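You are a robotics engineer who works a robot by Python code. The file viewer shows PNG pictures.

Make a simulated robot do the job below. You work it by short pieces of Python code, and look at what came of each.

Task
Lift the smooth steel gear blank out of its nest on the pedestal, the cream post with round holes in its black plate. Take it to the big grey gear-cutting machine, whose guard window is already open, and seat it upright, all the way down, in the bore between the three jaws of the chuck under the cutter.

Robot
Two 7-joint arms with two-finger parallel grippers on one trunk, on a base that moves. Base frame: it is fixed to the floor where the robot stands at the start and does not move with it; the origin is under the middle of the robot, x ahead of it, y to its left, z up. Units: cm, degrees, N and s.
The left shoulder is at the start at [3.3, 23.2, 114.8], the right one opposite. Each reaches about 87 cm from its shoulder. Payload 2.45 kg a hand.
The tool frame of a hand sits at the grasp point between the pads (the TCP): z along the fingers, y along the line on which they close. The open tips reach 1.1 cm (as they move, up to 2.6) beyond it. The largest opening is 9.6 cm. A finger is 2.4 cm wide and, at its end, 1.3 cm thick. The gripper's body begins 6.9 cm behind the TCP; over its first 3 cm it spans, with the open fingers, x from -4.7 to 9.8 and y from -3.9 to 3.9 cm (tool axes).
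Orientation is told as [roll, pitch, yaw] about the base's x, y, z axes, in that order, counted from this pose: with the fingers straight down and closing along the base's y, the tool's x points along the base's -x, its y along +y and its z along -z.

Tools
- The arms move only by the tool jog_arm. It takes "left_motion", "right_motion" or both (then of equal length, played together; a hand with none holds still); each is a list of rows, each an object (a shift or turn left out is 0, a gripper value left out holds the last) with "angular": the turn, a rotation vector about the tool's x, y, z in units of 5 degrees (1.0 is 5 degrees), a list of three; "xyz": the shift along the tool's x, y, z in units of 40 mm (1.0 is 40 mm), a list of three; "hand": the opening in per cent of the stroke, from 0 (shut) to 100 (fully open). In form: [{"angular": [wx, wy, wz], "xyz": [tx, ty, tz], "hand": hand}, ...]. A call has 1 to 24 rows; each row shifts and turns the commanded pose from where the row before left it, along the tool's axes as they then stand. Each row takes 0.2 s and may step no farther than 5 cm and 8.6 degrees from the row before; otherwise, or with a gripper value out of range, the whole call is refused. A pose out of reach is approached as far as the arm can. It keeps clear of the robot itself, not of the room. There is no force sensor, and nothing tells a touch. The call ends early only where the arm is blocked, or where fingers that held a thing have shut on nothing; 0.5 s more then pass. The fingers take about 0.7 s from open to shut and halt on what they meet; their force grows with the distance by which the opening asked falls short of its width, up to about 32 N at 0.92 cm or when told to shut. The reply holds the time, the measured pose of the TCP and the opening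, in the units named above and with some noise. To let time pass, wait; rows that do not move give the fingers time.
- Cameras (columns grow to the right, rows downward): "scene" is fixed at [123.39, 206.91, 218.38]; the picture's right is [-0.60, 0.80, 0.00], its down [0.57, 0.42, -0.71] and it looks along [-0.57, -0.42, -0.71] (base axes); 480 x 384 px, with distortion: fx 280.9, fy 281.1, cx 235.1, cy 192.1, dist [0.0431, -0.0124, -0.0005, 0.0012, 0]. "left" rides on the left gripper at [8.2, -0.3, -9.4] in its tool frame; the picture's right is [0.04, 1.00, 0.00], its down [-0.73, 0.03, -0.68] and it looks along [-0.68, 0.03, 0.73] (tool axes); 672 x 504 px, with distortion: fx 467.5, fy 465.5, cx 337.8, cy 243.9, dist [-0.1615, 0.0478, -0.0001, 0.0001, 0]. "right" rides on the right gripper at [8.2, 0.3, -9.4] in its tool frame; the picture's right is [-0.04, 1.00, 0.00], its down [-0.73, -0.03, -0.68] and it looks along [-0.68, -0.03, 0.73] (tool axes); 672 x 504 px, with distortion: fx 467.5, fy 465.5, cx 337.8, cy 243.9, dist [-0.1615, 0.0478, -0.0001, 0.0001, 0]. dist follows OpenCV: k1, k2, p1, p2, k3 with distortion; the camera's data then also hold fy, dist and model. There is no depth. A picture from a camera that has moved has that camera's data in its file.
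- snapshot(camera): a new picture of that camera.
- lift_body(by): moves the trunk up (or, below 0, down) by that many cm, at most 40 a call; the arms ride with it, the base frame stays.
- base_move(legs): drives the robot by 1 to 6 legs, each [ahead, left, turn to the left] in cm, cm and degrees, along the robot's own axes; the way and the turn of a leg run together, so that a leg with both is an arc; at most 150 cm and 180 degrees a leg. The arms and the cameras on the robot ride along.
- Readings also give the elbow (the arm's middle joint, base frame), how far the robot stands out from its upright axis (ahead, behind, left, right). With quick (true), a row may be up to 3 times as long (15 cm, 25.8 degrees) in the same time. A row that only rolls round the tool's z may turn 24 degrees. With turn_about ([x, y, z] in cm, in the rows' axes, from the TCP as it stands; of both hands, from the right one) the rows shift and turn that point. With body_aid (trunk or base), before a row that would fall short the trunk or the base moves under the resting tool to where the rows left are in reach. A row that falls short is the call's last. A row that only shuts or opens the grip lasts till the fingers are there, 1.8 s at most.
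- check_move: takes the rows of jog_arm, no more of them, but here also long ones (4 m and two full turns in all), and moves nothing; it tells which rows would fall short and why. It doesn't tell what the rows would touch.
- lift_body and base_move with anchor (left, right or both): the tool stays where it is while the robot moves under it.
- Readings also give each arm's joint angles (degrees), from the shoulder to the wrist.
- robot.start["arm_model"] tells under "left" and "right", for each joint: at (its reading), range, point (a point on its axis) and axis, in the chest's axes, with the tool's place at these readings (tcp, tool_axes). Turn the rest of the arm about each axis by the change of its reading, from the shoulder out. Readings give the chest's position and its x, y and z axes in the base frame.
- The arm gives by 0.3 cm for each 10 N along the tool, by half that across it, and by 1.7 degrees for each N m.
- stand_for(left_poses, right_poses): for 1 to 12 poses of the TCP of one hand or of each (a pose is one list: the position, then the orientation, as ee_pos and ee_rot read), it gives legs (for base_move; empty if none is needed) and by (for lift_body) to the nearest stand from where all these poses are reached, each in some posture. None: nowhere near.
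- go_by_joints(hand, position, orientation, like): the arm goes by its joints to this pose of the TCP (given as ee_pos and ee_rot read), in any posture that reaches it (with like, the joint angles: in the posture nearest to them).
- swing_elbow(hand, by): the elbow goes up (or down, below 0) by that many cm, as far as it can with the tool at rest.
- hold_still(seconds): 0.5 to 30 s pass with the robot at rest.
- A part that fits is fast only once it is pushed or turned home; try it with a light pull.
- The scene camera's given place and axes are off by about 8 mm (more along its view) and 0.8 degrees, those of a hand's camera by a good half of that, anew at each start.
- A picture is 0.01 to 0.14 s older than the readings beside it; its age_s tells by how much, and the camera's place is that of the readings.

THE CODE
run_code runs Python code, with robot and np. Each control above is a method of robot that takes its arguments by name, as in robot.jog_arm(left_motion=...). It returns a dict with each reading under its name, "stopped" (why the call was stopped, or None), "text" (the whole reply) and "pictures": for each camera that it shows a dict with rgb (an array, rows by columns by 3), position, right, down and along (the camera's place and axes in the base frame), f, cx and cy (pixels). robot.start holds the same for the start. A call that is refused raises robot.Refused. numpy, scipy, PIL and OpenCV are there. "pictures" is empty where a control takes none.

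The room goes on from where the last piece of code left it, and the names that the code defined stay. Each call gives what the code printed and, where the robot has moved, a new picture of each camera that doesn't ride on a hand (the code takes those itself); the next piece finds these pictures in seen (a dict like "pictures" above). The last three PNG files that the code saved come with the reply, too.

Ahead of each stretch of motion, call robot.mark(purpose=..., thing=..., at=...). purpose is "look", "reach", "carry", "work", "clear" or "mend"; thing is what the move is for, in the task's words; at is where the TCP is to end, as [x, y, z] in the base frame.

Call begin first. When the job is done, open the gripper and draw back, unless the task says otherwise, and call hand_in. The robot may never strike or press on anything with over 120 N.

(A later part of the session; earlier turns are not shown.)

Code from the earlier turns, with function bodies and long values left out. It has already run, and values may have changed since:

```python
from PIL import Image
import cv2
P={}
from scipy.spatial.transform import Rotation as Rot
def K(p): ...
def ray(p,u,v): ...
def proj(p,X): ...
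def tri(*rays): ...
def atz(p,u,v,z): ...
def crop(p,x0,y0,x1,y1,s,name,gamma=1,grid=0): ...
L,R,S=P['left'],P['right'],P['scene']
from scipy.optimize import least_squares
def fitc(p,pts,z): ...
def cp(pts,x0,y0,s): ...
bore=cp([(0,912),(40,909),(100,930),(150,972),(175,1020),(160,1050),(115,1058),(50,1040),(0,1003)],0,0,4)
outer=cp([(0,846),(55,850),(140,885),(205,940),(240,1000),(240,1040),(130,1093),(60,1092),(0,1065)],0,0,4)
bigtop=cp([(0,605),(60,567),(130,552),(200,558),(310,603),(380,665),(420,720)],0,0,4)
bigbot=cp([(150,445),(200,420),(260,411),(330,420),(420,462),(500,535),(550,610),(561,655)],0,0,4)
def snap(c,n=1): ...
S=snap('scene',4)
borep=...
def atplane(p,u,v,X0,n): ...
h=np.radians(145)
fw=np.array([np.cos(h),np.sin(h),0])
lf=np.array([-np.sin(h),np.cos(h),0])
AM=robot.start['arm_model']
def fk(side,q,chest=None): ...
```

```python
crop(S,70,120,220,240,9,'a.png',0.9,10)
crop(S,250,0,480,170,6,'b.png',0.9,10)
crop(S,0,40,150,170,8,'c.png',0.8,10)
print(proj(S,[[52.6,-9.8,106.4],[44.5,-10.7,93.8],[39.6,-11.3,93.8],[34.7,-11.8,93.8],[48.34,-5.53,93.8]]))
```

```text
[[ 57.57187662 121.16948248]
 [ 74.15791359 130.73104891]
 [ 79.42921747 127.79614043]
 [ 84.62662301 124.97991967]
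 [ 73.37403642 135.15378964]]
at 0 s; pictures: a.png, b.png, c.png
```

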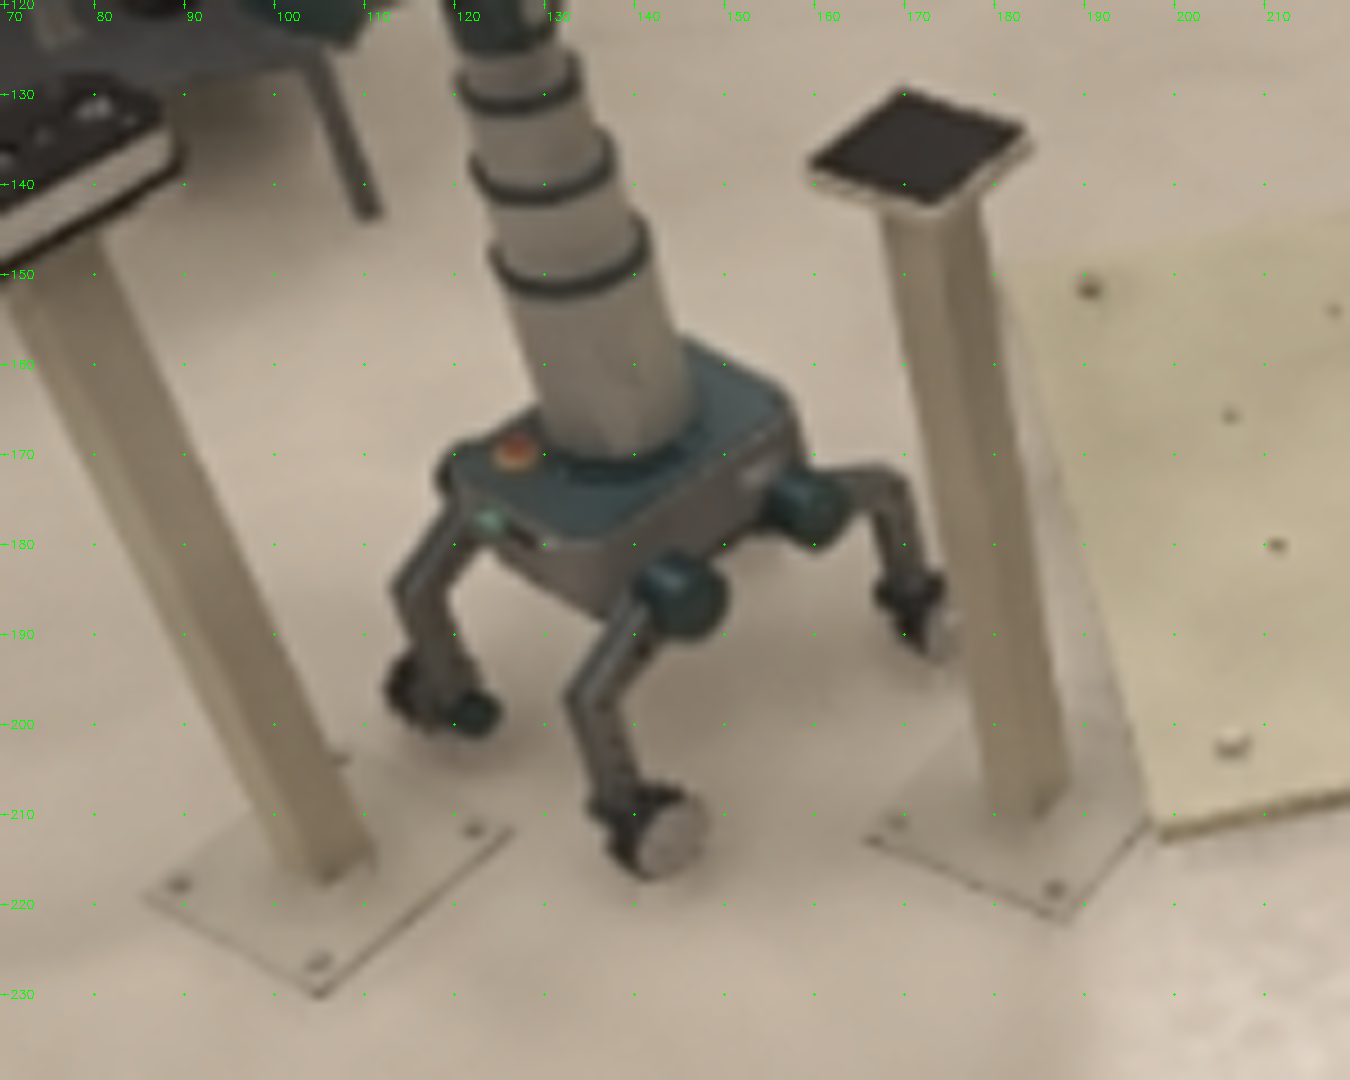

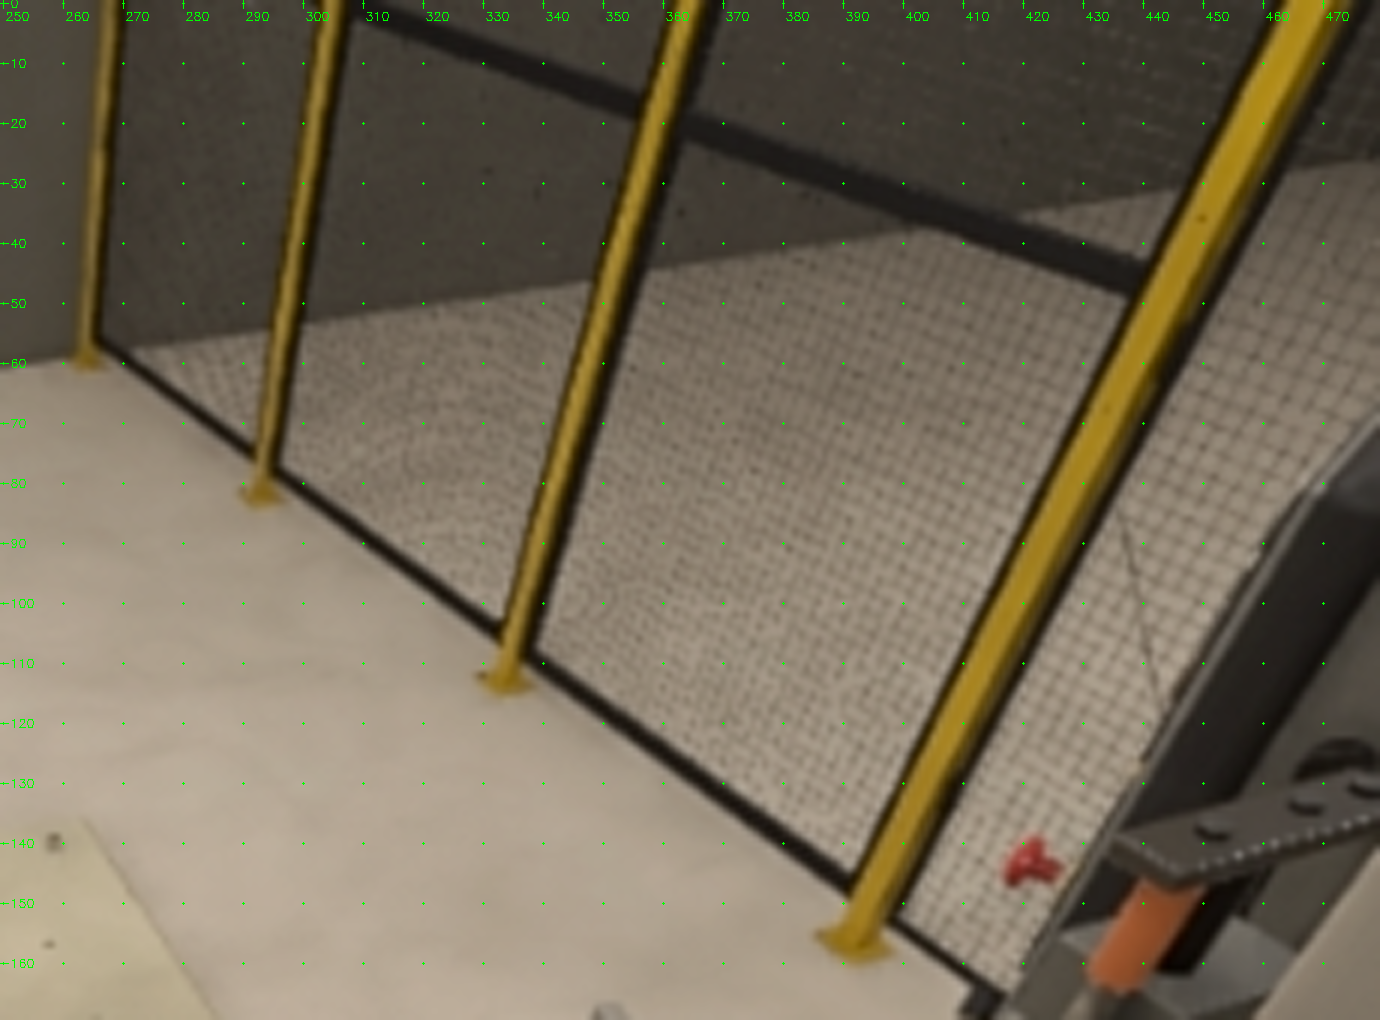

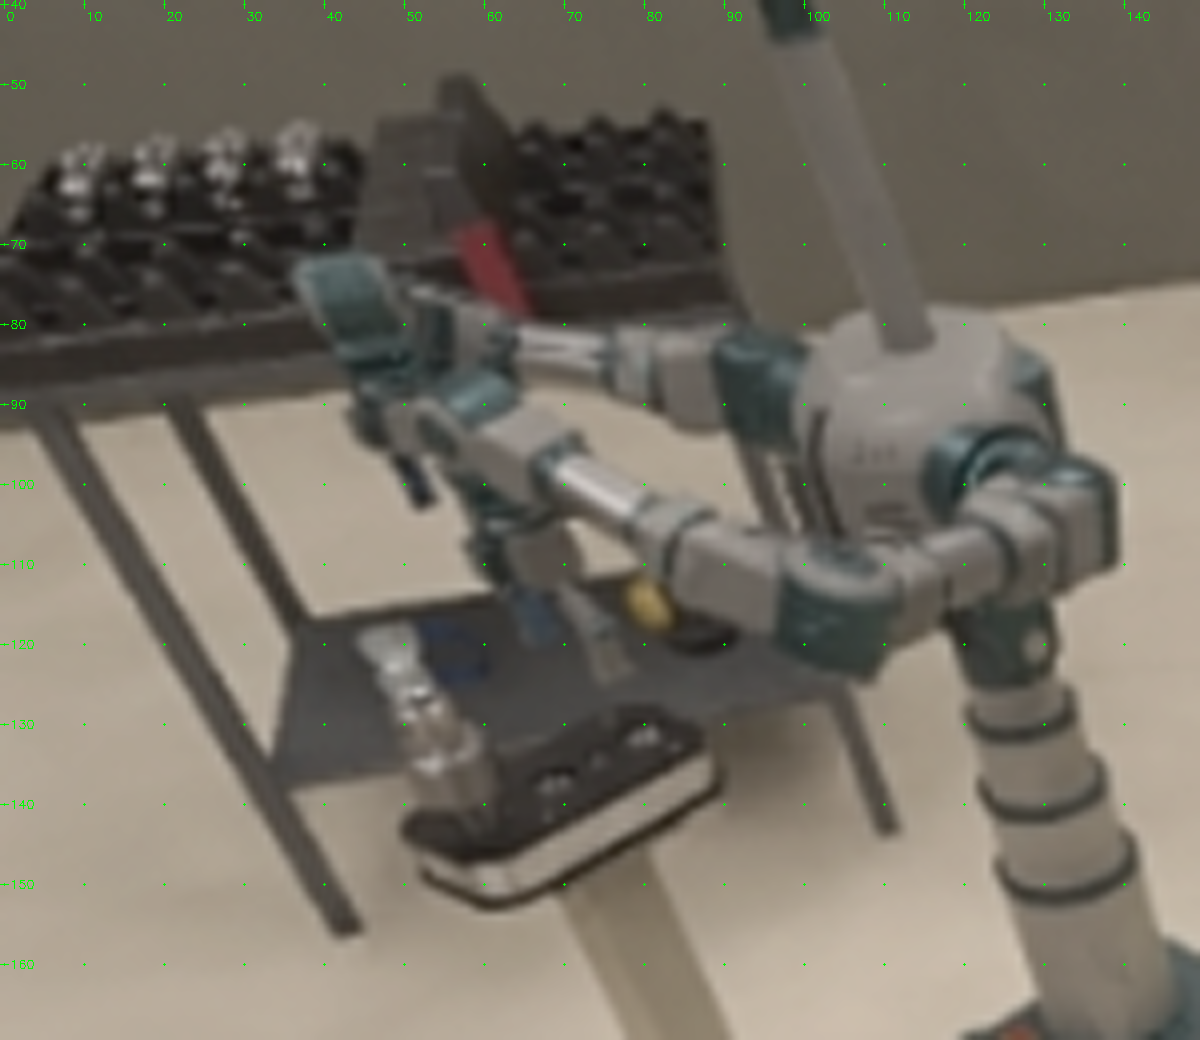

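```python
def adj(p,rv,dt=(0,0,0)):
    q=dict(p);Rr=Rot.from_rotvec(rv).as_matrix()
    for k in ['right','down','along']: q[k]=Rr@np.array(p[k])
    q['position']=np.array(p['position'])+dt
    return q
kp=[([52.6,-9.8,106.4],(52,127)),([44.5,-10.7,93.8],(69,136.8)),([39.6,-11.3,93.8],(74.2,134)),([34.7,-11.8,93.8],(79.6,131)),([48.34,-5.53,93.8],(68,141.3))]
vl=[((264,55),(267.5,1)),((293.3,77),(305,1)),((334.5,108),(363,1)),((393.5,151),(466.5,1)),((104,210),(77,154)),((183,205),(173.3,146))]
def res(x):
    q=adj(S,x[:3],x[3:]);r=[]
    for X,uv in kp: r+=list((proj(q,X)[0]-uv)/0.5)
    for a,b in vl:
        n=np.cross(ray(q,*a)[1],ray(q,*b)[1]);r.append(n[2]/np.linalg.norm(n)*np.hypot(a[0]-b[0],a[1]-b[1])/0.5)
    r+=list(x[:3]/np.radians(.8))+list(x[3:]/.8)
    return r
f=least_squares(res,np.zeros(6));sx=f.x;print(np.degrees(sx[:3]),sx[3:],f.fun.round(1))
S2=adj(S,sx[:3],sx[3:])
for n,uv in dict(p1a=(85,219),p1b=(105,230),p1c=(127,212),p1d=(107,201),p2a=(165,213),p2b=(188,222),p2c=(197,211),pl1=(198.5,213),pl2=(300,192),pl3=(264,136),pl4=(181,149),wheelFL=(143,217),wheelFR=(119,203),wheelBL=(174,193),mat=(177,380),mat2=(228,358),tleg1=(42,156),tleg2=(110,143)).items(): print(n,atz(S2,*uv,0))
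for z in [80,85,90,95]: print(z,'ped2 top',atz(S2,171.5,136,z),atz(S2,159,138,z),atz(S2,173,142.5,z))
for z in [100,110,120,130]: print(z,fitc(S2,borep,z))
xs=np.arange(200,-150,-.4);ys=np.arange(260,-160,-.4)
G=np.stack(np.meshgrid(xs,ys,indexing='ij'),-1).reshape(-1,2)
uv=proj(S2,np.c_[G,np.zeros(len(G))]).reshape(len(xs),len(ys),2).astype(np.float32)
top=cv2.remap(S['rgb'],uv[...,0],uv[...,1],cv2.INTER_CUBIC)
for x in range(-150,201,50):
    for y in range(-150,261,50):
        c=(int((260-y)/.4),int((200-x)/.4));cv2.circle(top,c,2,(255,0,0),-1);cv2.putText(top,f'{x},{y}',c,0,.35,(255,0,0))
Image.fromarray(top).save('a.png')
```

```text
[-0.60909808  0.84563223 -0.92263033] [-0.15431043  0.34934437 -0.61864046] [ 0.1  0.7 -0.2  0.   0.1 -0.3 -0.1 -0.   0.2 -0.1  0.7 -0.8  1.5  0.6
 -0.1 -1.9 -0.8  1.1 -1.2 -0.2  0.4 -0.8]
p1a [ 59.95 -24.85   0.  ]
p1b [57.02  3.33 -0.  ]
p1c [29.4  1.5 -0. ]
p1d [ 31.51 -28.62   0.  ]
p2a [ 7.51 34.34  0.  ]
p2b [ 2.58 61.9   0.  ]
p2c [-13.92  59.34   0.  ]
pl1 [-12.73  62.46   0.  ]
pl2 [-102.72  133.58    0.  ]
pl3 [-176.18   41.46    0.  ]
pl4 [-85.07 -31.38   0.  ]
wheelFL [24.4  20.19  0.  ]
wheelFR [ 25.96 -15.82   0.  ]
wheelBL [-19.32  20.69   0.  ]
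mat [105.5 147.6   0. ]
mat2 [ 75.97 167.11   0.  ]
tleg1 [  29.53 -161.85    0.  ]
tleg2 [ -38.8  -118.15    0.  ]
80 ped2 top [-18.02  35.76  80.  ] [-9.27 29.21 80.  ] [-11.5   44.06  80.  ]
85 ped2 top [-12.89  41.98  85.  ] [-4.46 35.67 85.  ] [-6.61 49.98 85.  ]
90 ped2 top [-7.76 48.21 90.  ] [ 0.35 42.13 90.  ] [-1.72 55.91 90.  ]
95 ped2 top [-2.64 54.43 95.  ] [ 5.15 48.59 95.  ] [ 3.17 61.83 95.  ]
100 (array([ 38.89, 221.17,   2.91]), np.float64(0.16))
110 (array([ 46.05, 219.99,   2.67]), np.float64(0.15))
120 (array([ 53.21, 218.81,   2.42]), np.float64(0.14))
130 (array([ 60.38, 217.63,   2.17]), np.float64(0.12))
at 0 s; pictures: a.png
```

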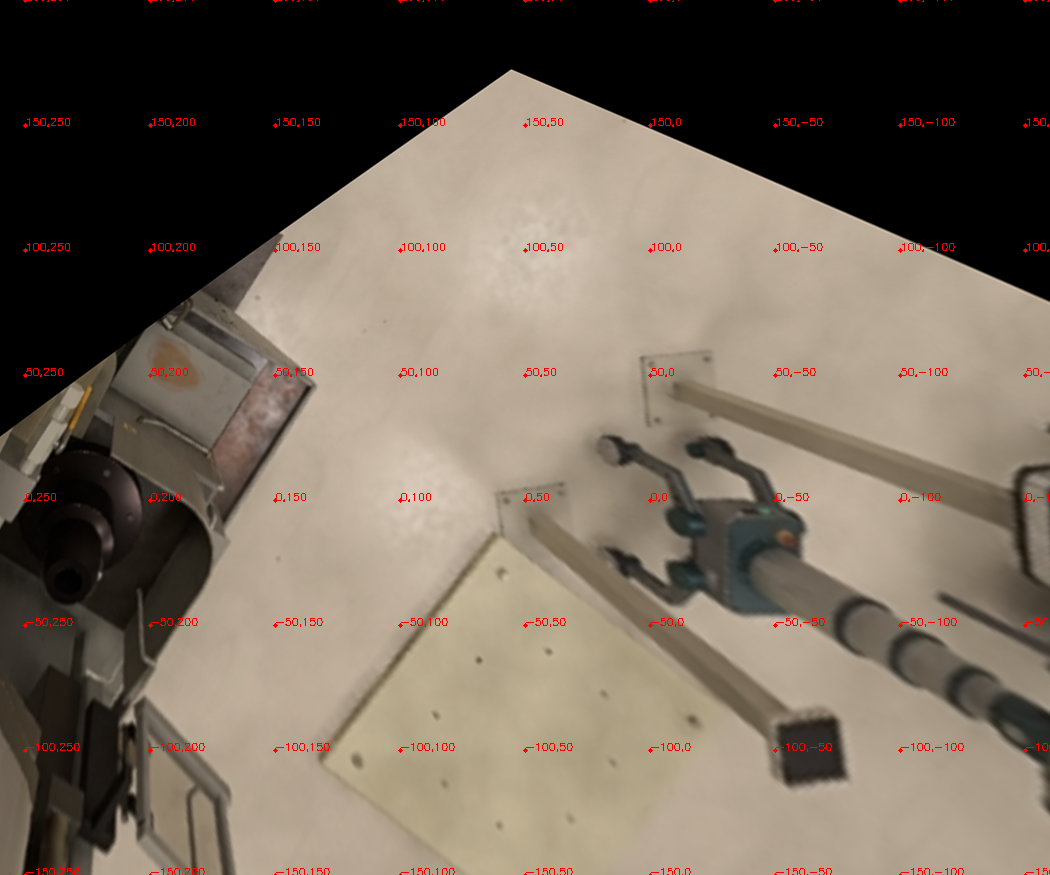

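```python
from scipy.spatial.transform import Slerp
R0=np.diag([-1.,1,-1])
def e2R(e): return Rot.from_euler('xyz',e,degrees=True).as_matrix()@R0
def R2e(M): return Rot.from_matrix(M@R0.T).as_euler('xyz',degrees=True)
def hand_R(yaw,pitch,roll):
    # fingers at yaw, pitch (up +); roll 0 = camera above, + about the fingers
    B=np.array([[0,0,1],[0,-1,0],[1,0,0.]]).T
    return Rot.from_euler('ZYX',[yaw,-pitch,roll],degrees=True).as_matrix()@B
st=robot.start
def pose(side,s=None):
    s=s or st;return np.array(s[side+'_ee_pos'],float),e2R(s[side+'_ee_rot'])
def rows_from(poses,hand=None):
    out=[]
    for i,((p0,A),(p1,B)) in enumerate(zip(poses[:-1],poses[1:])):
        r=dict(xyz=list(map(float,A.T@(p1-p0)/4)),angular=list(map(float,Rot.from_matrix(A.T@B).as_rotvec(degrees=True)/5)))
        if hand is not None: r['hand']=float(hand)
        out.append(r)
    return out
def line(p0,A,p1,B,n,ease=True,ctrl=None):
    t=np.linspace(0,1,n+1)
    if ease: t=0.5*t+0.5*(3*t**2-2*t**3)
    sl=Slerp([0,1],Rot.from_matrix([A,B]));p0=np.array(p0,float);p1=np.array(p1,float)
    c=(p0+p1)/2 if ctrl is None else np.array(ctrl,float)
    return [((1-s)**2*p0+2*s*(1-s)*c+s*s*p1,sl(min(s,1)).as_matrix()) for s in t]
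def ik(side,p,M,q0,chest=None,w=0.003):
    rg=np.array(AM[side]['range']);q0=np.clip(q0,rg[:,0]+.01,rg[:,1]-.01)
    def r(q):
        T,A,_=fk(side,q,chest)
        return np.r_[T-p,Rot.from_matrix(A.T@M).as_rotvec(degrees=True)*.3,(q-q0)*w]
    f=least_squares(r,q0,bounds=(rg[:,0],rg[:,1]))
    return f.x,np.linalg.norm(f.fun[:6])
def campose(side,p,M):
    s=1 if side=='right' else -1
    q=dict(P[side]);q['position']=p+M@[8.2,.3*s,-9.4];q['right']=M@[-.04*s,.9992,0];q['down']=M@[-.7335,-.03*s,-.679];q['along']=M@[-.6785,-.027*s,.734]
    return q
pr,Ar=pose('right')
for yaw,pit,rol in [(85,-35,-160),(90,-35,-160),(90,-30,-155),(95,-35,-150)]:
    M=hand_R(yaw,pit,rol);p=np.array([37,-26,105.])
    q,e=ik('right',p,M,np.array(st['right_joint angles']))
    c=campose('right',p,M)
    print(yaw,pit,rol,q.round(0),round(e,2),'elbow',fk('right',q)[2][3].round(0),'cam',c['position'].round(0),proj(c,[[53,219,120],[53,219,150],[0,200,120],[90,200,120]]).round(0).tolist(),np.degrees(Rot.from_matrix(Ar.T@M).magnitude()).round())
M=hand_R(90,-35,-158)
rr=rows_from(line(pr,Ar,[37,-26,105],M,14))
print(robot.check_move(right_motion=rr)['text'])
```

```text
85 -35 -160 [  32.   33.   17.  126.  -75.  115. -172.] 4.95 elbow [ 19. -43.  91.] cam [ 33. -38. 104.] [[455.0, 191.0], [471.0, 243.0], [560.0, 162.0], [384.0, 215.0]] 83.0
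90 -35 -160 [  33.   34.   15.  125.  -72.  115. -172.] 5.82 elbow [ 19. -43.  92.] cam [ 34. -38. 104.] [[417.0, 203.0], [433.0, 254.0], [518.0, 174.0], [347.0, 227.0]] 87.0
90 -30 -155 [  30.   31.   19.  123.  -71.  115. -172.] 4.78 elbow [ 19. -42.  90.] cam [ 33. -38. 103.] [[427.0, 160.0], [447.0, 210.0], [527.0, 122.0], [358.0, 190.0]] 86.0
95 -35 -150 [  33.   35.   13.  121.  -70.  115. -172.] 4.27 elbow [ 19. -44.  92.] cam [ 34. -38. 105.] [[429.0, 206.0], [452.0, 255.0], [526.0, 163.0], [362.0, 239.0]] 83.0
right hand would fall short: row 9, 12, 13, 14 (row 9: joint 7 at its end (1 is at the shoulder); short by 0.5 cm and 5.0 degrees; another posture of the arm reaches the last pose; with body_aid the robot looks for a place from which the rows are in reach)
at 0 s; pictures: scene
```

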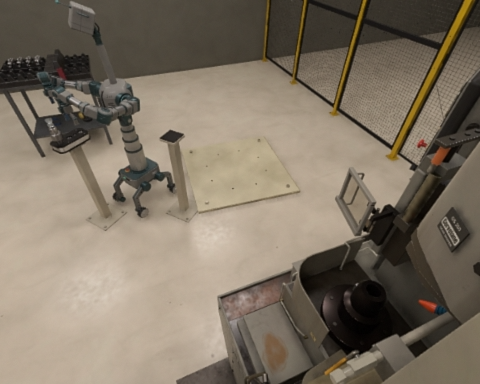

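```python
def segd(a,b,c,d):
    s=np.linspace(0,1,40)[:,None];A=a+(b-a)*s;v=d-c
    t=np.clip((A-c)@v/(v@v),0,1)[:,None]
    return np.linalg.norm(A-(c+v*t),axis=1).min()
TL,AL,JL=fk('left',st['left_joint angles'])
lsegs=[(JL[1],JL[3],5.5),(JL[3],JL[5],4.5),(JL[5],TL,5),(TL+AL@[7,0,-9],TL+AL@[0,0,-10],4)]
q0=np.array(st['right_joint angles']);rg=np.array(AM['right']['range'])
tg=np.array([[53,219,120],[53,219,150.],[25,215,135]])
def cost(q,zmin):
    T,A,J=fk('right',q);c=campose('right',T,A)
    d=np.array([48,219,135.])-c['position'];d/=np.linalg.norm(d)
    az=np.degrees(np.arctan2(d@c['right'],d@c['along']));el=np.degrees(np.arctan2(d@c['down'],d@c['along']))
    r=[max(0,abs(az)-10),max(0,abs(el)-15)]
    for t in tg:
        e=c['position']+(t-c['position'])*.45
        r+=[max(0,rad+1-segd(c['position'],e,a,b)) for a,b,rad in lsegs]
    r+=[max(0,zmin-c['position'][2]),max(0,104-T[2]),max(0,T[1]+18)]
    return np.r_[r,(q-q0)*.01,(T-pr)*.03]
rng=np.random.default_rng(0)
for zmin in [100,125]:
  sols=[]
  for k in range(8):
    f=least_squares(cost,np.clip(q0+rng.normal(0,30,7)*(k>0),rg[:,0]+6,rg[:,1]-6),bounds=(rg[:,0]+5,rg[:,1]-5),args=(zmin,),max_nfev=60)
    sols.append((f.cost,f.x))
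  for cst,q in sorted(sols,key=lambda s:s[0])[:4]:
    T,A,J=fk('right',q);c=campose('right',T,A)
    print(round(cst,2),q.round(),T.round(),'fing',A[:,2].round(2),'x',A[:,0].round(2),'cam',c['position'].round(),c['along'].round(2),'el',J[3].round(),np.degrees(Rot.from_matrix(Ar.T@A).magnitude()).round())
```

```text
0.45 [  87.   53.  -32.  106.  -26.   91. -144.] [ 30. -18. 131.] fing [-0.39  0.82 -0.42] x [-0.76 -0.55 -0.35] cam [ 27. -30. 133.] [ 0.24  0.97 -0.1 ] el [ 25. -50. 115.] 79.0
0.45 [  97.   51.  -23.  128.  -36.  103. -150.] [ 21. -18. 126.] fing [-0.05  0.55 -0.83] x [-0.32 -0.8  -0.51] cam [ 18. -30. 130.] [ 0.21  0.94 -0.27] el [ 26. -49. 119.] 78.0
0.46 [  89.   57.  -37.  106.  -23.   88. -146.] [ 31. -18. 132.] fing [-0.38  0.84 -0.38] x [-0.8  -0.5  -0.32] cam [ 27. -30. 133.] [ 0.28  0.96 -0.08] el [ 24. -51. 116.] 80.0
0.47 [  88.   57.  -37.  106.  -22.   87. -145.] [ 31. -18. 132.] fing [-0.38  0.85 -0.36] x [-0.82 -0.49 -0.3 ] cam [ 27. -30. 133.] [ 0.29  0.95 -0.08] el [ 24. -51. 115.] 80.0
0.41 [  93.   45.  -28.  114.  -33.  107. -149.] [ 26. -18. 128.] fing [-0.31  0.57 -0.76] x [-0.44 -0.8  -0.41] cam [ 25. -30. 132.] [ 0.09  0.95 -0.29] el [ 28. -47. 117.] 78.0
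0.42 [ 101.   54.  -41.  113.  -31.  100. -159.] [ 26. -18. 129.] fing [-0.28  0.62 -0.74] x [-0.46 -0.76 -0.46] cam [ 25. -30. 132.] [ 0.13  0.96 -0.24] el [ 25. -50. 120.] 78.0
0.46 [  86.   52.  -31.  105.  -25.   91. -142.] [ 31. -18. 132.] fing [-0.4   0.83 -0.39] x [-0.79 -0.53 -0.31] cam [ 28. -30. 133.] [ 0.26  0.96 -0.1 ] el [ 26. -49. 114.] 80.0
0.48 [  90.   64.  -46.  103.  -12.   84. -142.] [ 32. -21. 133.] fing [-0.37  0.9  -0.21] x [-0.91 -0.4  -0.09] cam [ 28. -33. 134.] [ 0.35  0.93 -0.12] el [ 20. -53. 116.] 82.0
at 0 s; pictures: none, as the robot has not moved
```

```python
qq=np.array([96,54,-40,111,-32,98,-149.])
T,A,J=fk('right',qq);c=campose('right',T,A)
print(T.round(1),A.round(2),c['position'].round(),c['along'].round(2),proj(c,tg).round())
print(cost(qq,120)[:17].round(1))
rr=rows_from(line(pr,Ar,T,A,13))
print(robot.check_move(right_motion=rr)['text'])
```

```text
[ 28.7 -17.6 128. ] [[-0.66 -0.69 -0.3 ]
 [-0.66  0.34  0.67]
 [-0.36  0.64 -0.68]] [ 26. -29. 132.] [ 0.24  0.93 -0.27] [[462. 276.]
 [503. 318.]
 [522. 259.]]
[8.2 0.  0.4 0.  0.  0.  0.  0.  0.  0.  0.  0.  0.  0.  0.  0.  0.4]
every row is in reach
at 0 s; pictures: scene
```

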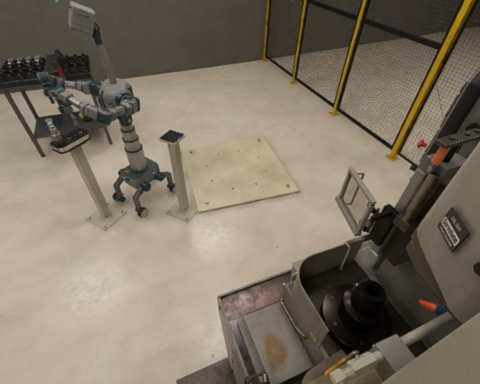

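```python
A2=Rot.from_euler('xz',[6,5],degrees=True).as_matrix()@A
A2=Rot.from_matrix(A2).as_matrix();T2=np.array([28,-18,130.])
c=campose('right',T2,A2);print(c['position'].round(),proj(c,tg).round())
rr=rows_from(line(pr,Ar,T2,A2,13))
ck=robot.check_move(right_motion=rr)['text'];print(ck)
def show(r):
    global st
    st=r;print('stopped:',r['stopped']);print(r['text'])
if 'every row' in ck:
    robot.mark(purpose='look',thing='chuck under the cutter',at=T2.tolist())
    show(robot.jog_arm(right_motion=rr))
    R1=snap('right',4);Image.fromarray(R1['rgb']).save('right.png')
```

```text
[ 26. -30. 132.] [[397. 268.]
 [437. 309.]
 [455. 251.]]
every row is in reach
stopped: None
clock: 3.8
left_ee_pos: [44.76, 7.21, 113.61]
left_ee_rot: [0.0, 0.1, -0.1]
left_width: 9.56
left_joint angles: [106.6, 25.1, -72.8, 97.3, -74.8, 110.5, -103.2]
left_elbow: [35.05, 35.15, 122.74]
right_ee_pos: [27.72, -17.7, 129.94]
right_ee_rot: [47.9, -25.1, 48.3]
right_width: 9.58
right_joint angles: [99.9, 55.8, -43.4, 109.5, -25.0, 94.8, -155.0]
right_elbow: [23.91, -50.49, 118.89]
right joints allow a turn about the tool's z of: [360.0, -40.0]
trunk travel left (down, up): [-31.6, 25.0]
robot x, y, heading: [-0.18, 0.38, -0.1]
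stands out: [49.4, 27.6, 42.2, 58.8]
chest position: [1.86, -0.06, 114.63]
chest axes: [[0.9977, 0.0001, -0.0685], [0.0, 1.0, 0.0013], [0.0685, -0.0013, 0.9977]]
at 4 s; pictures: scene, right.png
```

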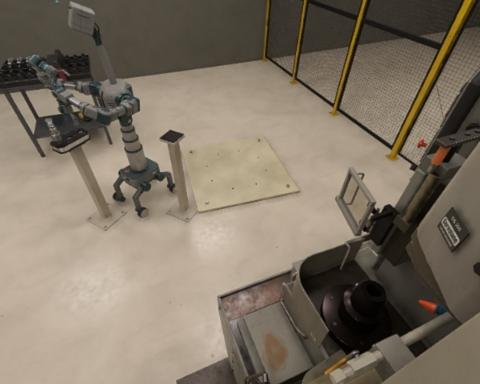

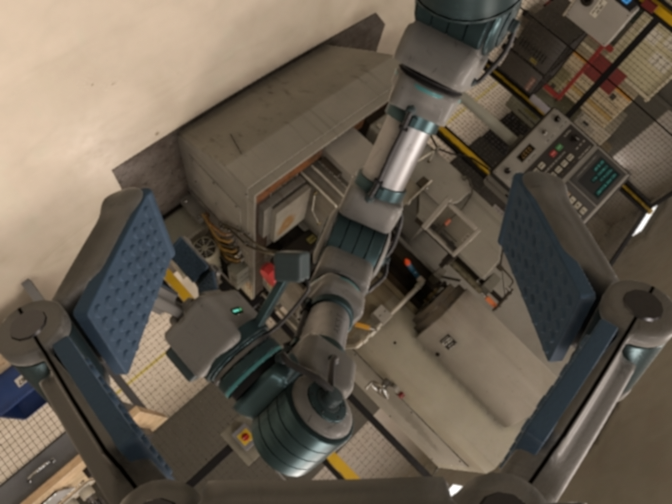

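```python
def virt(p,target,f=1500,w=1000,h=1000,up=(0,0,1)):
    a=np.array(target,float)-p['position'];a/=np.linalg.norm(a);r=np.cross(a,up);r/=np.linalg.norm(r);d=np.cross(a,r)
    u,v=np.meshgrid(np.arange(w),np.arange(h))
    D=((u-w/2)/f)[...,None]*r+((v-h/2)/f)[...,None]*d+a
    x=D@p['right']/(D@p['along']);y=D@p['down']/(D@p['along']);k=p['dist'];r2=x*x+y*y;g=1+k[0]*r2+k[1]*r2*r2
    xd=x*g+2*k[2]*x*y+k[3]*(r2+2*x*x);yd=y*g+k[2]*(r2+2*y*y)+2*k[3]*x*y
    im=cv2.remap(p['rgb'],(xd*p['f']+p['cx']).astype(np.float32),(yd*p['fy']+p['cy']).astype(np.float32),cv2.INTER_CUBIC)
    return dict(rgb=im,position=np.array(p['position']),right=r,down=d,along=a,f=f,fy=f,cx=w/2,cy=h/2,dist=np.zeros(5))
def sv(p,name,g=1): Image.fromarray((255*(p['rgb']/255.)**g).astype(np.uint8)).save(name)
V1=virt(R1,[30,219,100],1000,1100,1000);sv(V1,'a.png',.8)
V2=virt(R1,[45,219,130],2800,1100,1000);sv(V2,'b.png',.6)
```

```text
at 4 s; pictures: a.png, b.png
```

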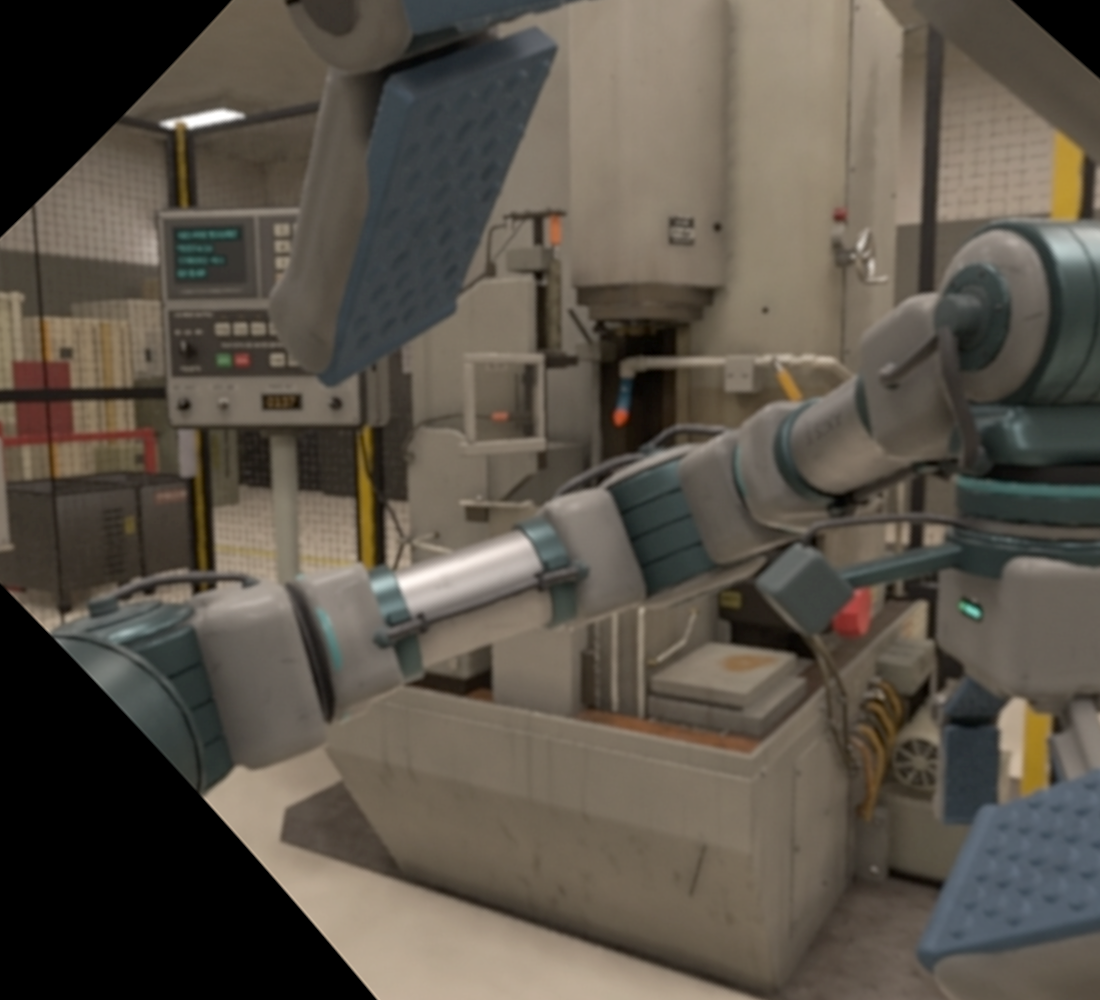

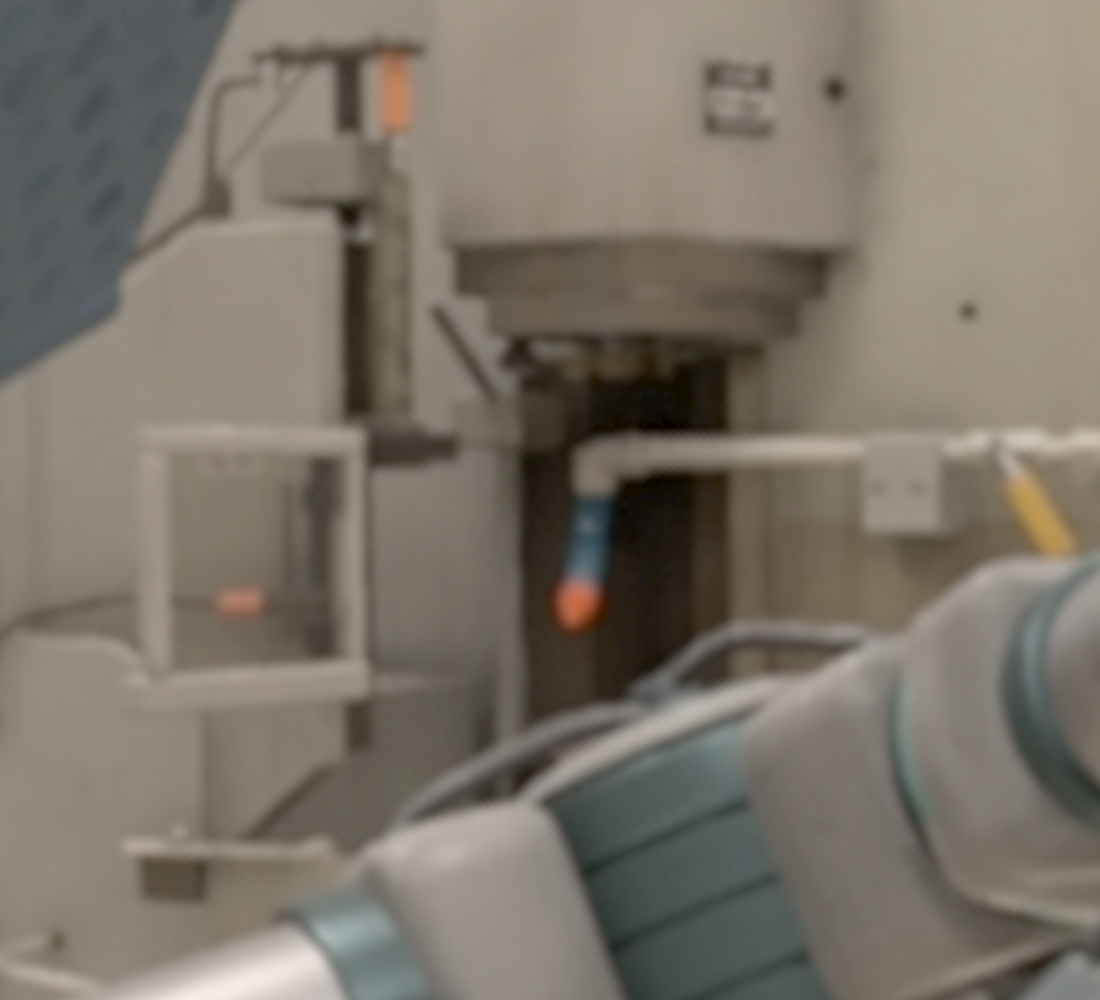

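```python
M_={}
for n,V,a,b in [('nozzle',V2,(572,622),(418,300.5)),('name',V2,(738,98),(452.5,229)),('winTL',V2,(143,430),(350,167)),('winTR',V2,(365,430),(374.5,202)),('winBR',V2,(365,695),(357,234)),('winBL',V2,(135,705),(335,198)),('tray',V1,(752,760),(218,296)),('orange',V2,(395,130),(435,163)),('tail',V2,(455,440),(407,225)),('knob',V2,(835,90),(478,268)),('rust',V1,(748,662),(275,350)),('box',V2,(868,440),(375,343))]:
    X,e=tri(ray(V,*a),ray(S2,*b));M_[n]=X;print(n,X,e)
for z in [100,105,110,115]:
    C=atz(S2,373,290,z);print(z,C,proj(V2,C).round())
for n,uv in dict(f1=(780,990),f2=(400,870),f3=(850,885),m1=(280,838),post=(287,640)).items(): print(n,atz(V1,*uv,0))
for n,uv in dict(t1=(752,760),t2=(400,690),t3=(925,605)).items(): print(n,atz(V1,*uv,M_['tray'][2]))
for n,uv in dict(headbot=(650,235),ring=(650,335),cutter=(615,378),headL=(445,245),headR=(860,245),pipe=(600,460)).items(): print(n,atplane(V2,*uv,[0,225,0],np.array([0,1,0])).round(1))
```

```text
nozzle [ 47.65 232.61 118.76] [0.59, 0.59]
name [ 62.14 222.97 166.84] [0.46, 0.46]
winTL [ 10.76 190.7  136.04] [0.36, 0.36]
winTR [ 27.99 206.24 136.53] [0.67, 0.67]
winBR [ 27.61 205.56 114.52] [1.1, 1.1]
winBL [ 10.25 188.93 114.63] [0.3, 0.3]
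tray [ 67.06 153.64  58.3 ] [0.73, 0.73]
orange [ 30.99 216.37 162.79] [0.36, 0.36]
tail [ 35.24 218.88 136.78] [1.93, 1.93]
knob [ 71.88 227.69 168.28] [0.45, 0.45]
rust [ 74.8  195.48  65.27] [0.95, 0.95]
box [ 76.24 222.41 134.37] [2.16, 2.16]
100 [ 38.87 221.06 100.  ] [[480. 834.]]
105 [ 42.46 220.48 105.  ] [[520. 779.]]
110 [ 46.04 219.89 110.  ] [[561. 723.]]
115 [ 49.62 219.3  115.  ] [[601. 668.]]
f1 [ 78.73 169.28   0.  ]
f2 [ -9.98 222.79   0.  ]
f3 [107.66 213.1    0.  ]
m1 [-46.65 241.78   0.  ]
post [-96.36 453.59   0.  ]
t1 [ 67.64 153.01  58.3 ]
t2 [ -5.36 196.41  58.3 ]
t3 [150.13 279.14  58.3 ]
headbot [ 54.6 225.  154.2]
ring [ 54.6 225.  145. ]
cutter [ 51.4 225.  141.1]
headL [ 35.9 225.  153.1]
headR [ 74.  225.  153.4]
pipe [ 50.  225.  133.6]
at 4 s; pictures: none, as the robot has not moved
```

```python
B0=np.array([52.6,-9.8,104.3]);MG=hand_R(-45,0,0)
pl,Al=pose('left')
pre=B0-9*MG[:,2]+[0,0,1.0]
path=line(pl,Al,pre,MG,23)
q=np.array(st['left_joint angles'])
for p,M in path[::3]+[path[-1],(B0,MG)]:
    q,e=ik('left',p,M,q,st);J=fk('left',q,st)[2]
    print(p.round(1),'cam',(p+M@[9.8,0,-9.4]).round(),'wr',J[5].round(),'el',J[3].round(),q.round(),round(e,2))
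rr=rows_from(path)
print(max(np.linalg.norm(r['angular'])*5 for r in rr))
print(robot.check_move(left_motion=rr+rows_from([path[-1],(B0,MG)]))['text'])
```

```text
[ 44.8   7.2 113.6] cam [ 35.   7. 123.] wr [ 45.   7. 134.] el [ 35.  35. 123.] [ 106.   25.  -73.   96.  -75.  110. -104.] 0.0
[ 44.9   6.3 112.9] cam [ 36.   6. 123.] wr [ 46.  10. 133.] el [ 35.  37. 121.] [103.  27. -71.  97. -73. 104. -96.] 0.0
[ 45.1   4.9 111.8] cam [ 37.   5. 123.] wr [ 47.  13. 131.] el [ 34.  39. 118.] [ 98.  32. -68.  99. -70.  93. -86.] 0.0
[ 45.3   3.3 110.6] cam [ 38.   5. 122.] wr [ 46.  16. 127.] el [ 32.  42. 114.] [ 90.  38. -64. 105. -70.  77. -72.] 0.0
[ 45.5   1.6 109.2] cam [ 39.   4. 121.] wr [ 44.  18. 121.] el [ 30.  45. 110.] [ 81.  43. -63. 114. -76.  57. -56.] 0.0
[ 4.580e+01 -1.000e-01  1.079e+02] cam [ 40.   4. 119.] wr [ 40.  18. 115.] el [ 28.  46. 105.] [ 69.  46. -60. 123. -97.  39. -29.] 0.0
[ 46.   -1.6 106.7] cam [ 40.   4. 118.] wr [ 36.  16. 110.] el [25. 42. 95.] [  47.   37.  -46.  129. -130.   41.   -1.] 0.0
[ 46.2  -2.9 105.8] cam [ 40.   3. 116.] wr [ 33.  13. 107.] el [21. 35. 87.] [  32.   23.  -39.  132. -154.   46.   11.] 0.0
[ 46.2  -3.4 105.3] cam [ 40.   3. 115.] wr [ 32.  11. 105.] el [18. 31. 85.] [  26.   16.  -37.  133. -164.   47.   15.] 0.0
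[ 52.6  -9.8 104.3] cam [ 46.  -3. 114.] wr [ 38.   5. 104.] el [21. 24. 85.] [  31.    5.  -38.  115. -164.   42.    8.] 0.0
8.075213135945758
every row is in reach
at 4 s; pictures: scene
```

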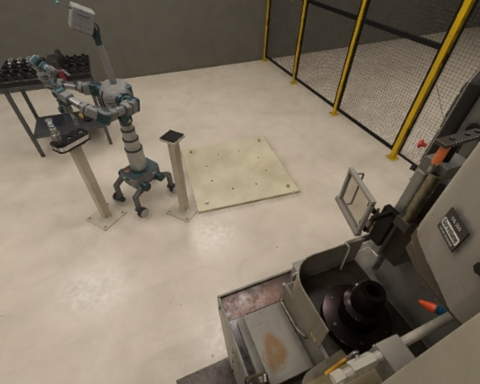

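```python
robot.mark(purpose='reach',thing='gear blank',at=B0.tolist())
show(robot.jog_arm(left_motion=rr))
L2=snap('left',4);R2=snap('right',4)
sv(L2,'left.png')
V3=virt(R2,[30,219,100],1000,1100,1000);sv(V3,'a.png',.8)
V4=virt(R2,[45,219,115],2800,1100,1000);sv(V4,'b.png',.55)
```

```text
stopped: None
clock: 9.5
left_ee_pos: [45.91, -3.52, 105.47]
left_ee_rot: [160.6, 89.9, -64.2]
left_width: 9.56
left_joint angles: [25.3, 16.6, -37.2, 133.8, -164.3, 47.4, 15.7]
left_elbow: [17.57, 31.24, 84.73]
right_ee_pos: [27.71, -17.7, 129.95]
right_ee_rot: [47.9, -25.1, 48.3]
right_width: 9.58
right_joint angles: [99.5, 55.9, -43.5, 109.6, -25.1, 94.7, -155.3]
right_elbow: [24.04, -50.55, 119.1]
left joints allow a turn about the tool's z of: [180.0, -100.0]
trunk travel left (down, up): [-31.6, 25.0]
robot x, y, heading: [-0.18, 0.38, -0.1]
stands out: [51.0, 27.6, 38.6, 58.8]
chest position: [1.7, -0.16, 114.81]
chest axes: [[0.9978, 0.0001, -0.0662], [0.0, 1.0, 0.0016], [0.0662, -0.0016, 0.9978]]
at 10 s; pictures: scene, left.png, a.png, b.png
```

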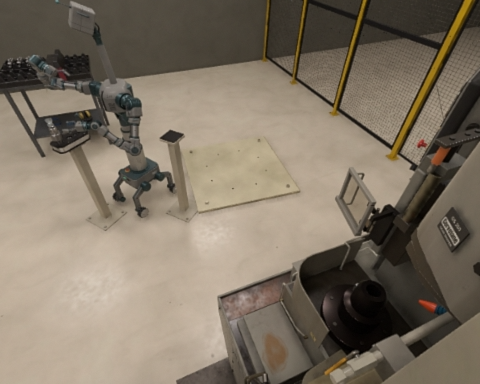

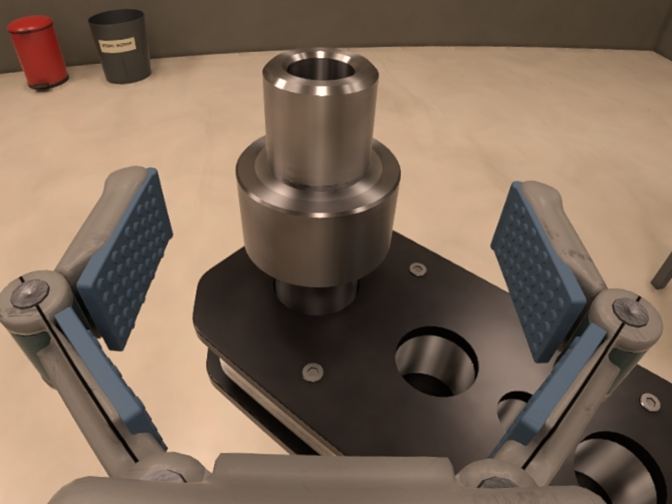

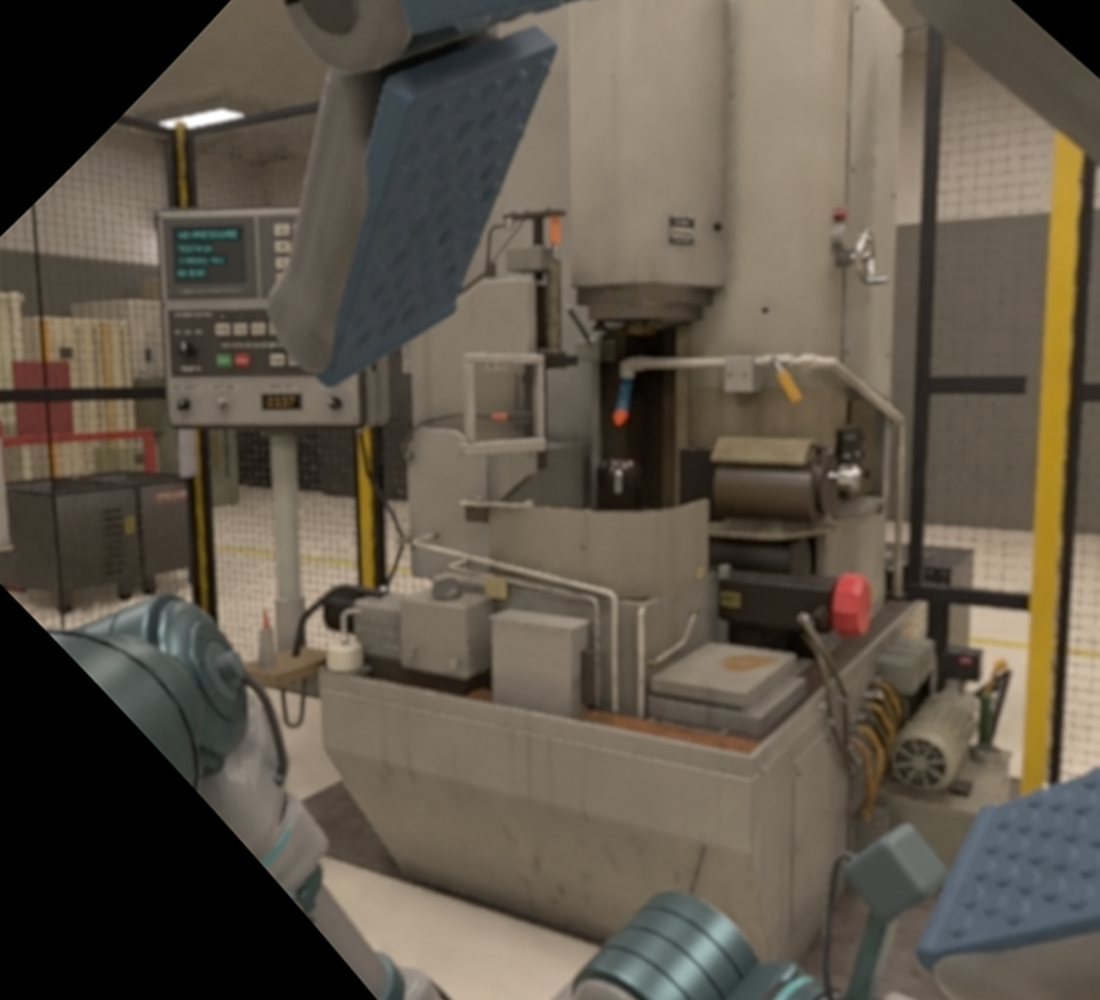

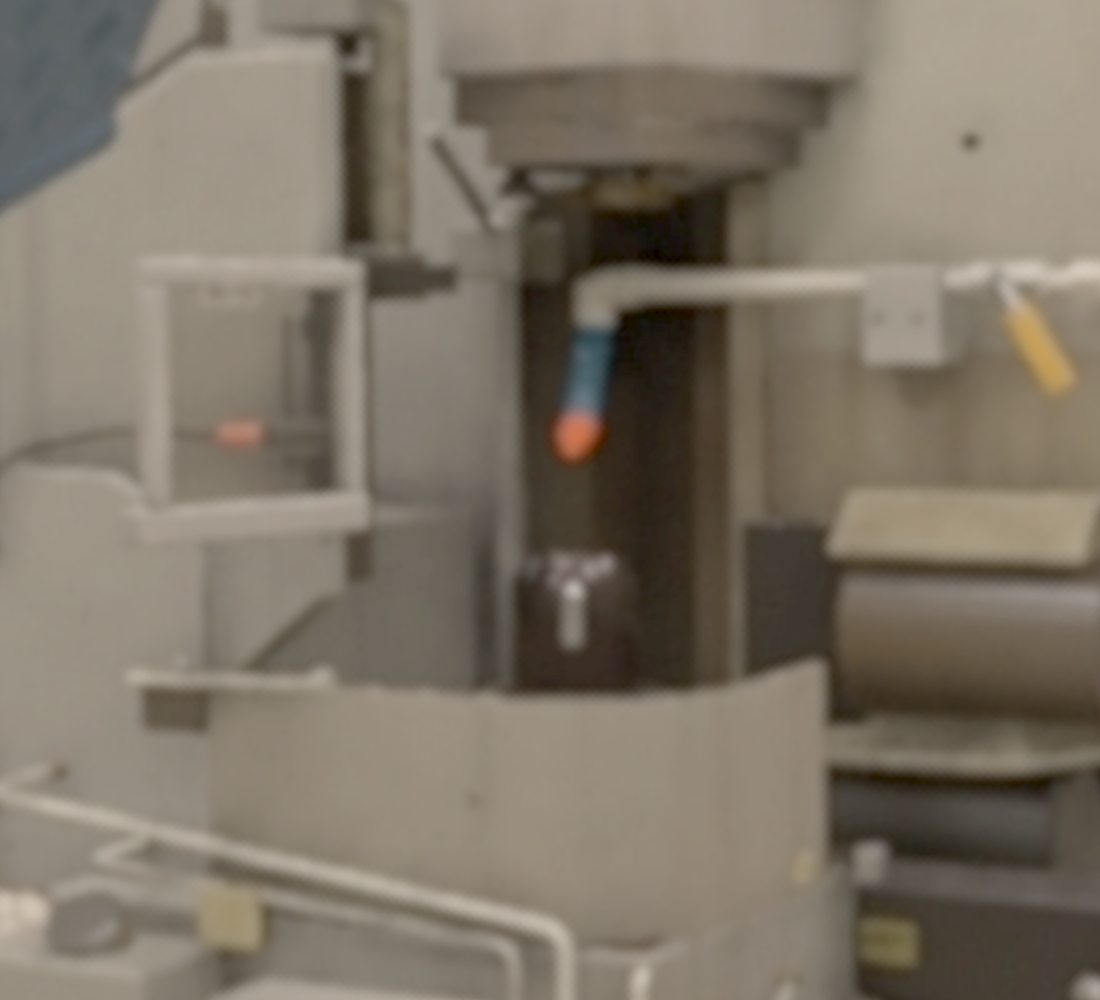

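```python
print('chuck',tri(ray(V4,574,556),ray(S2,373,290)))
print('wallcorner',tri(ray(V4,824,660),ray(S2,328.5,331)))
print('cutter',atplane(V4,635,210,[0,225,0],np.array([0,1,0])))
p,M=pose('left')
print(proj(L2,[p+M@[sx_*1.2,sy*4.78,1.1] for sy in (-1,1) for sx_ in (1,-1)]).round(1))
print(M.T@(L2['position']-p),M.T@L2['right'],M.T@L2['down'],M.T@L2['along'])
print(tri(ray(L,149,70),ray(L2,313,371.5)),tri(ray(L,22.7,84.6),ray(L2,417.7,268.5)))
crop(L2,200,30,440,330,4,'a.png',.7,20)
crop(L2,60,150,200,360,4,'b.png',.7,20)
crop(L2,470,160,610,370,4,'c.png',.7,20)
```

```text
chuck (array([ 46.81, 219.77, 110.2 ]), [0.51, 0.51])
wallcorner (array([ 68.05, 211.83, 101.56]), [0.57, 0.57])
cutter [ 53.21660295 225.         141.00511687]
[[161.4 173.8]
 [177.5 239.3]
 [511.  185.2]
 [489.2 248.2]]
[ 8.33540995 -0.31739375 -9.24125003] [ 0.04102404  0.99909422 -0.00193448] [-0.7343013   0.0288186  -0.67822927] [-0.67762767  0.02925875  0.73481391]
(array([ 45.29,  -2.33, 101.11]), [0.17, 0.17]) (array([ 49.77, -15.62,  92.87]), [0.24, 0.24])
at 10 s; pictures: a.png, b.png, c.png
```

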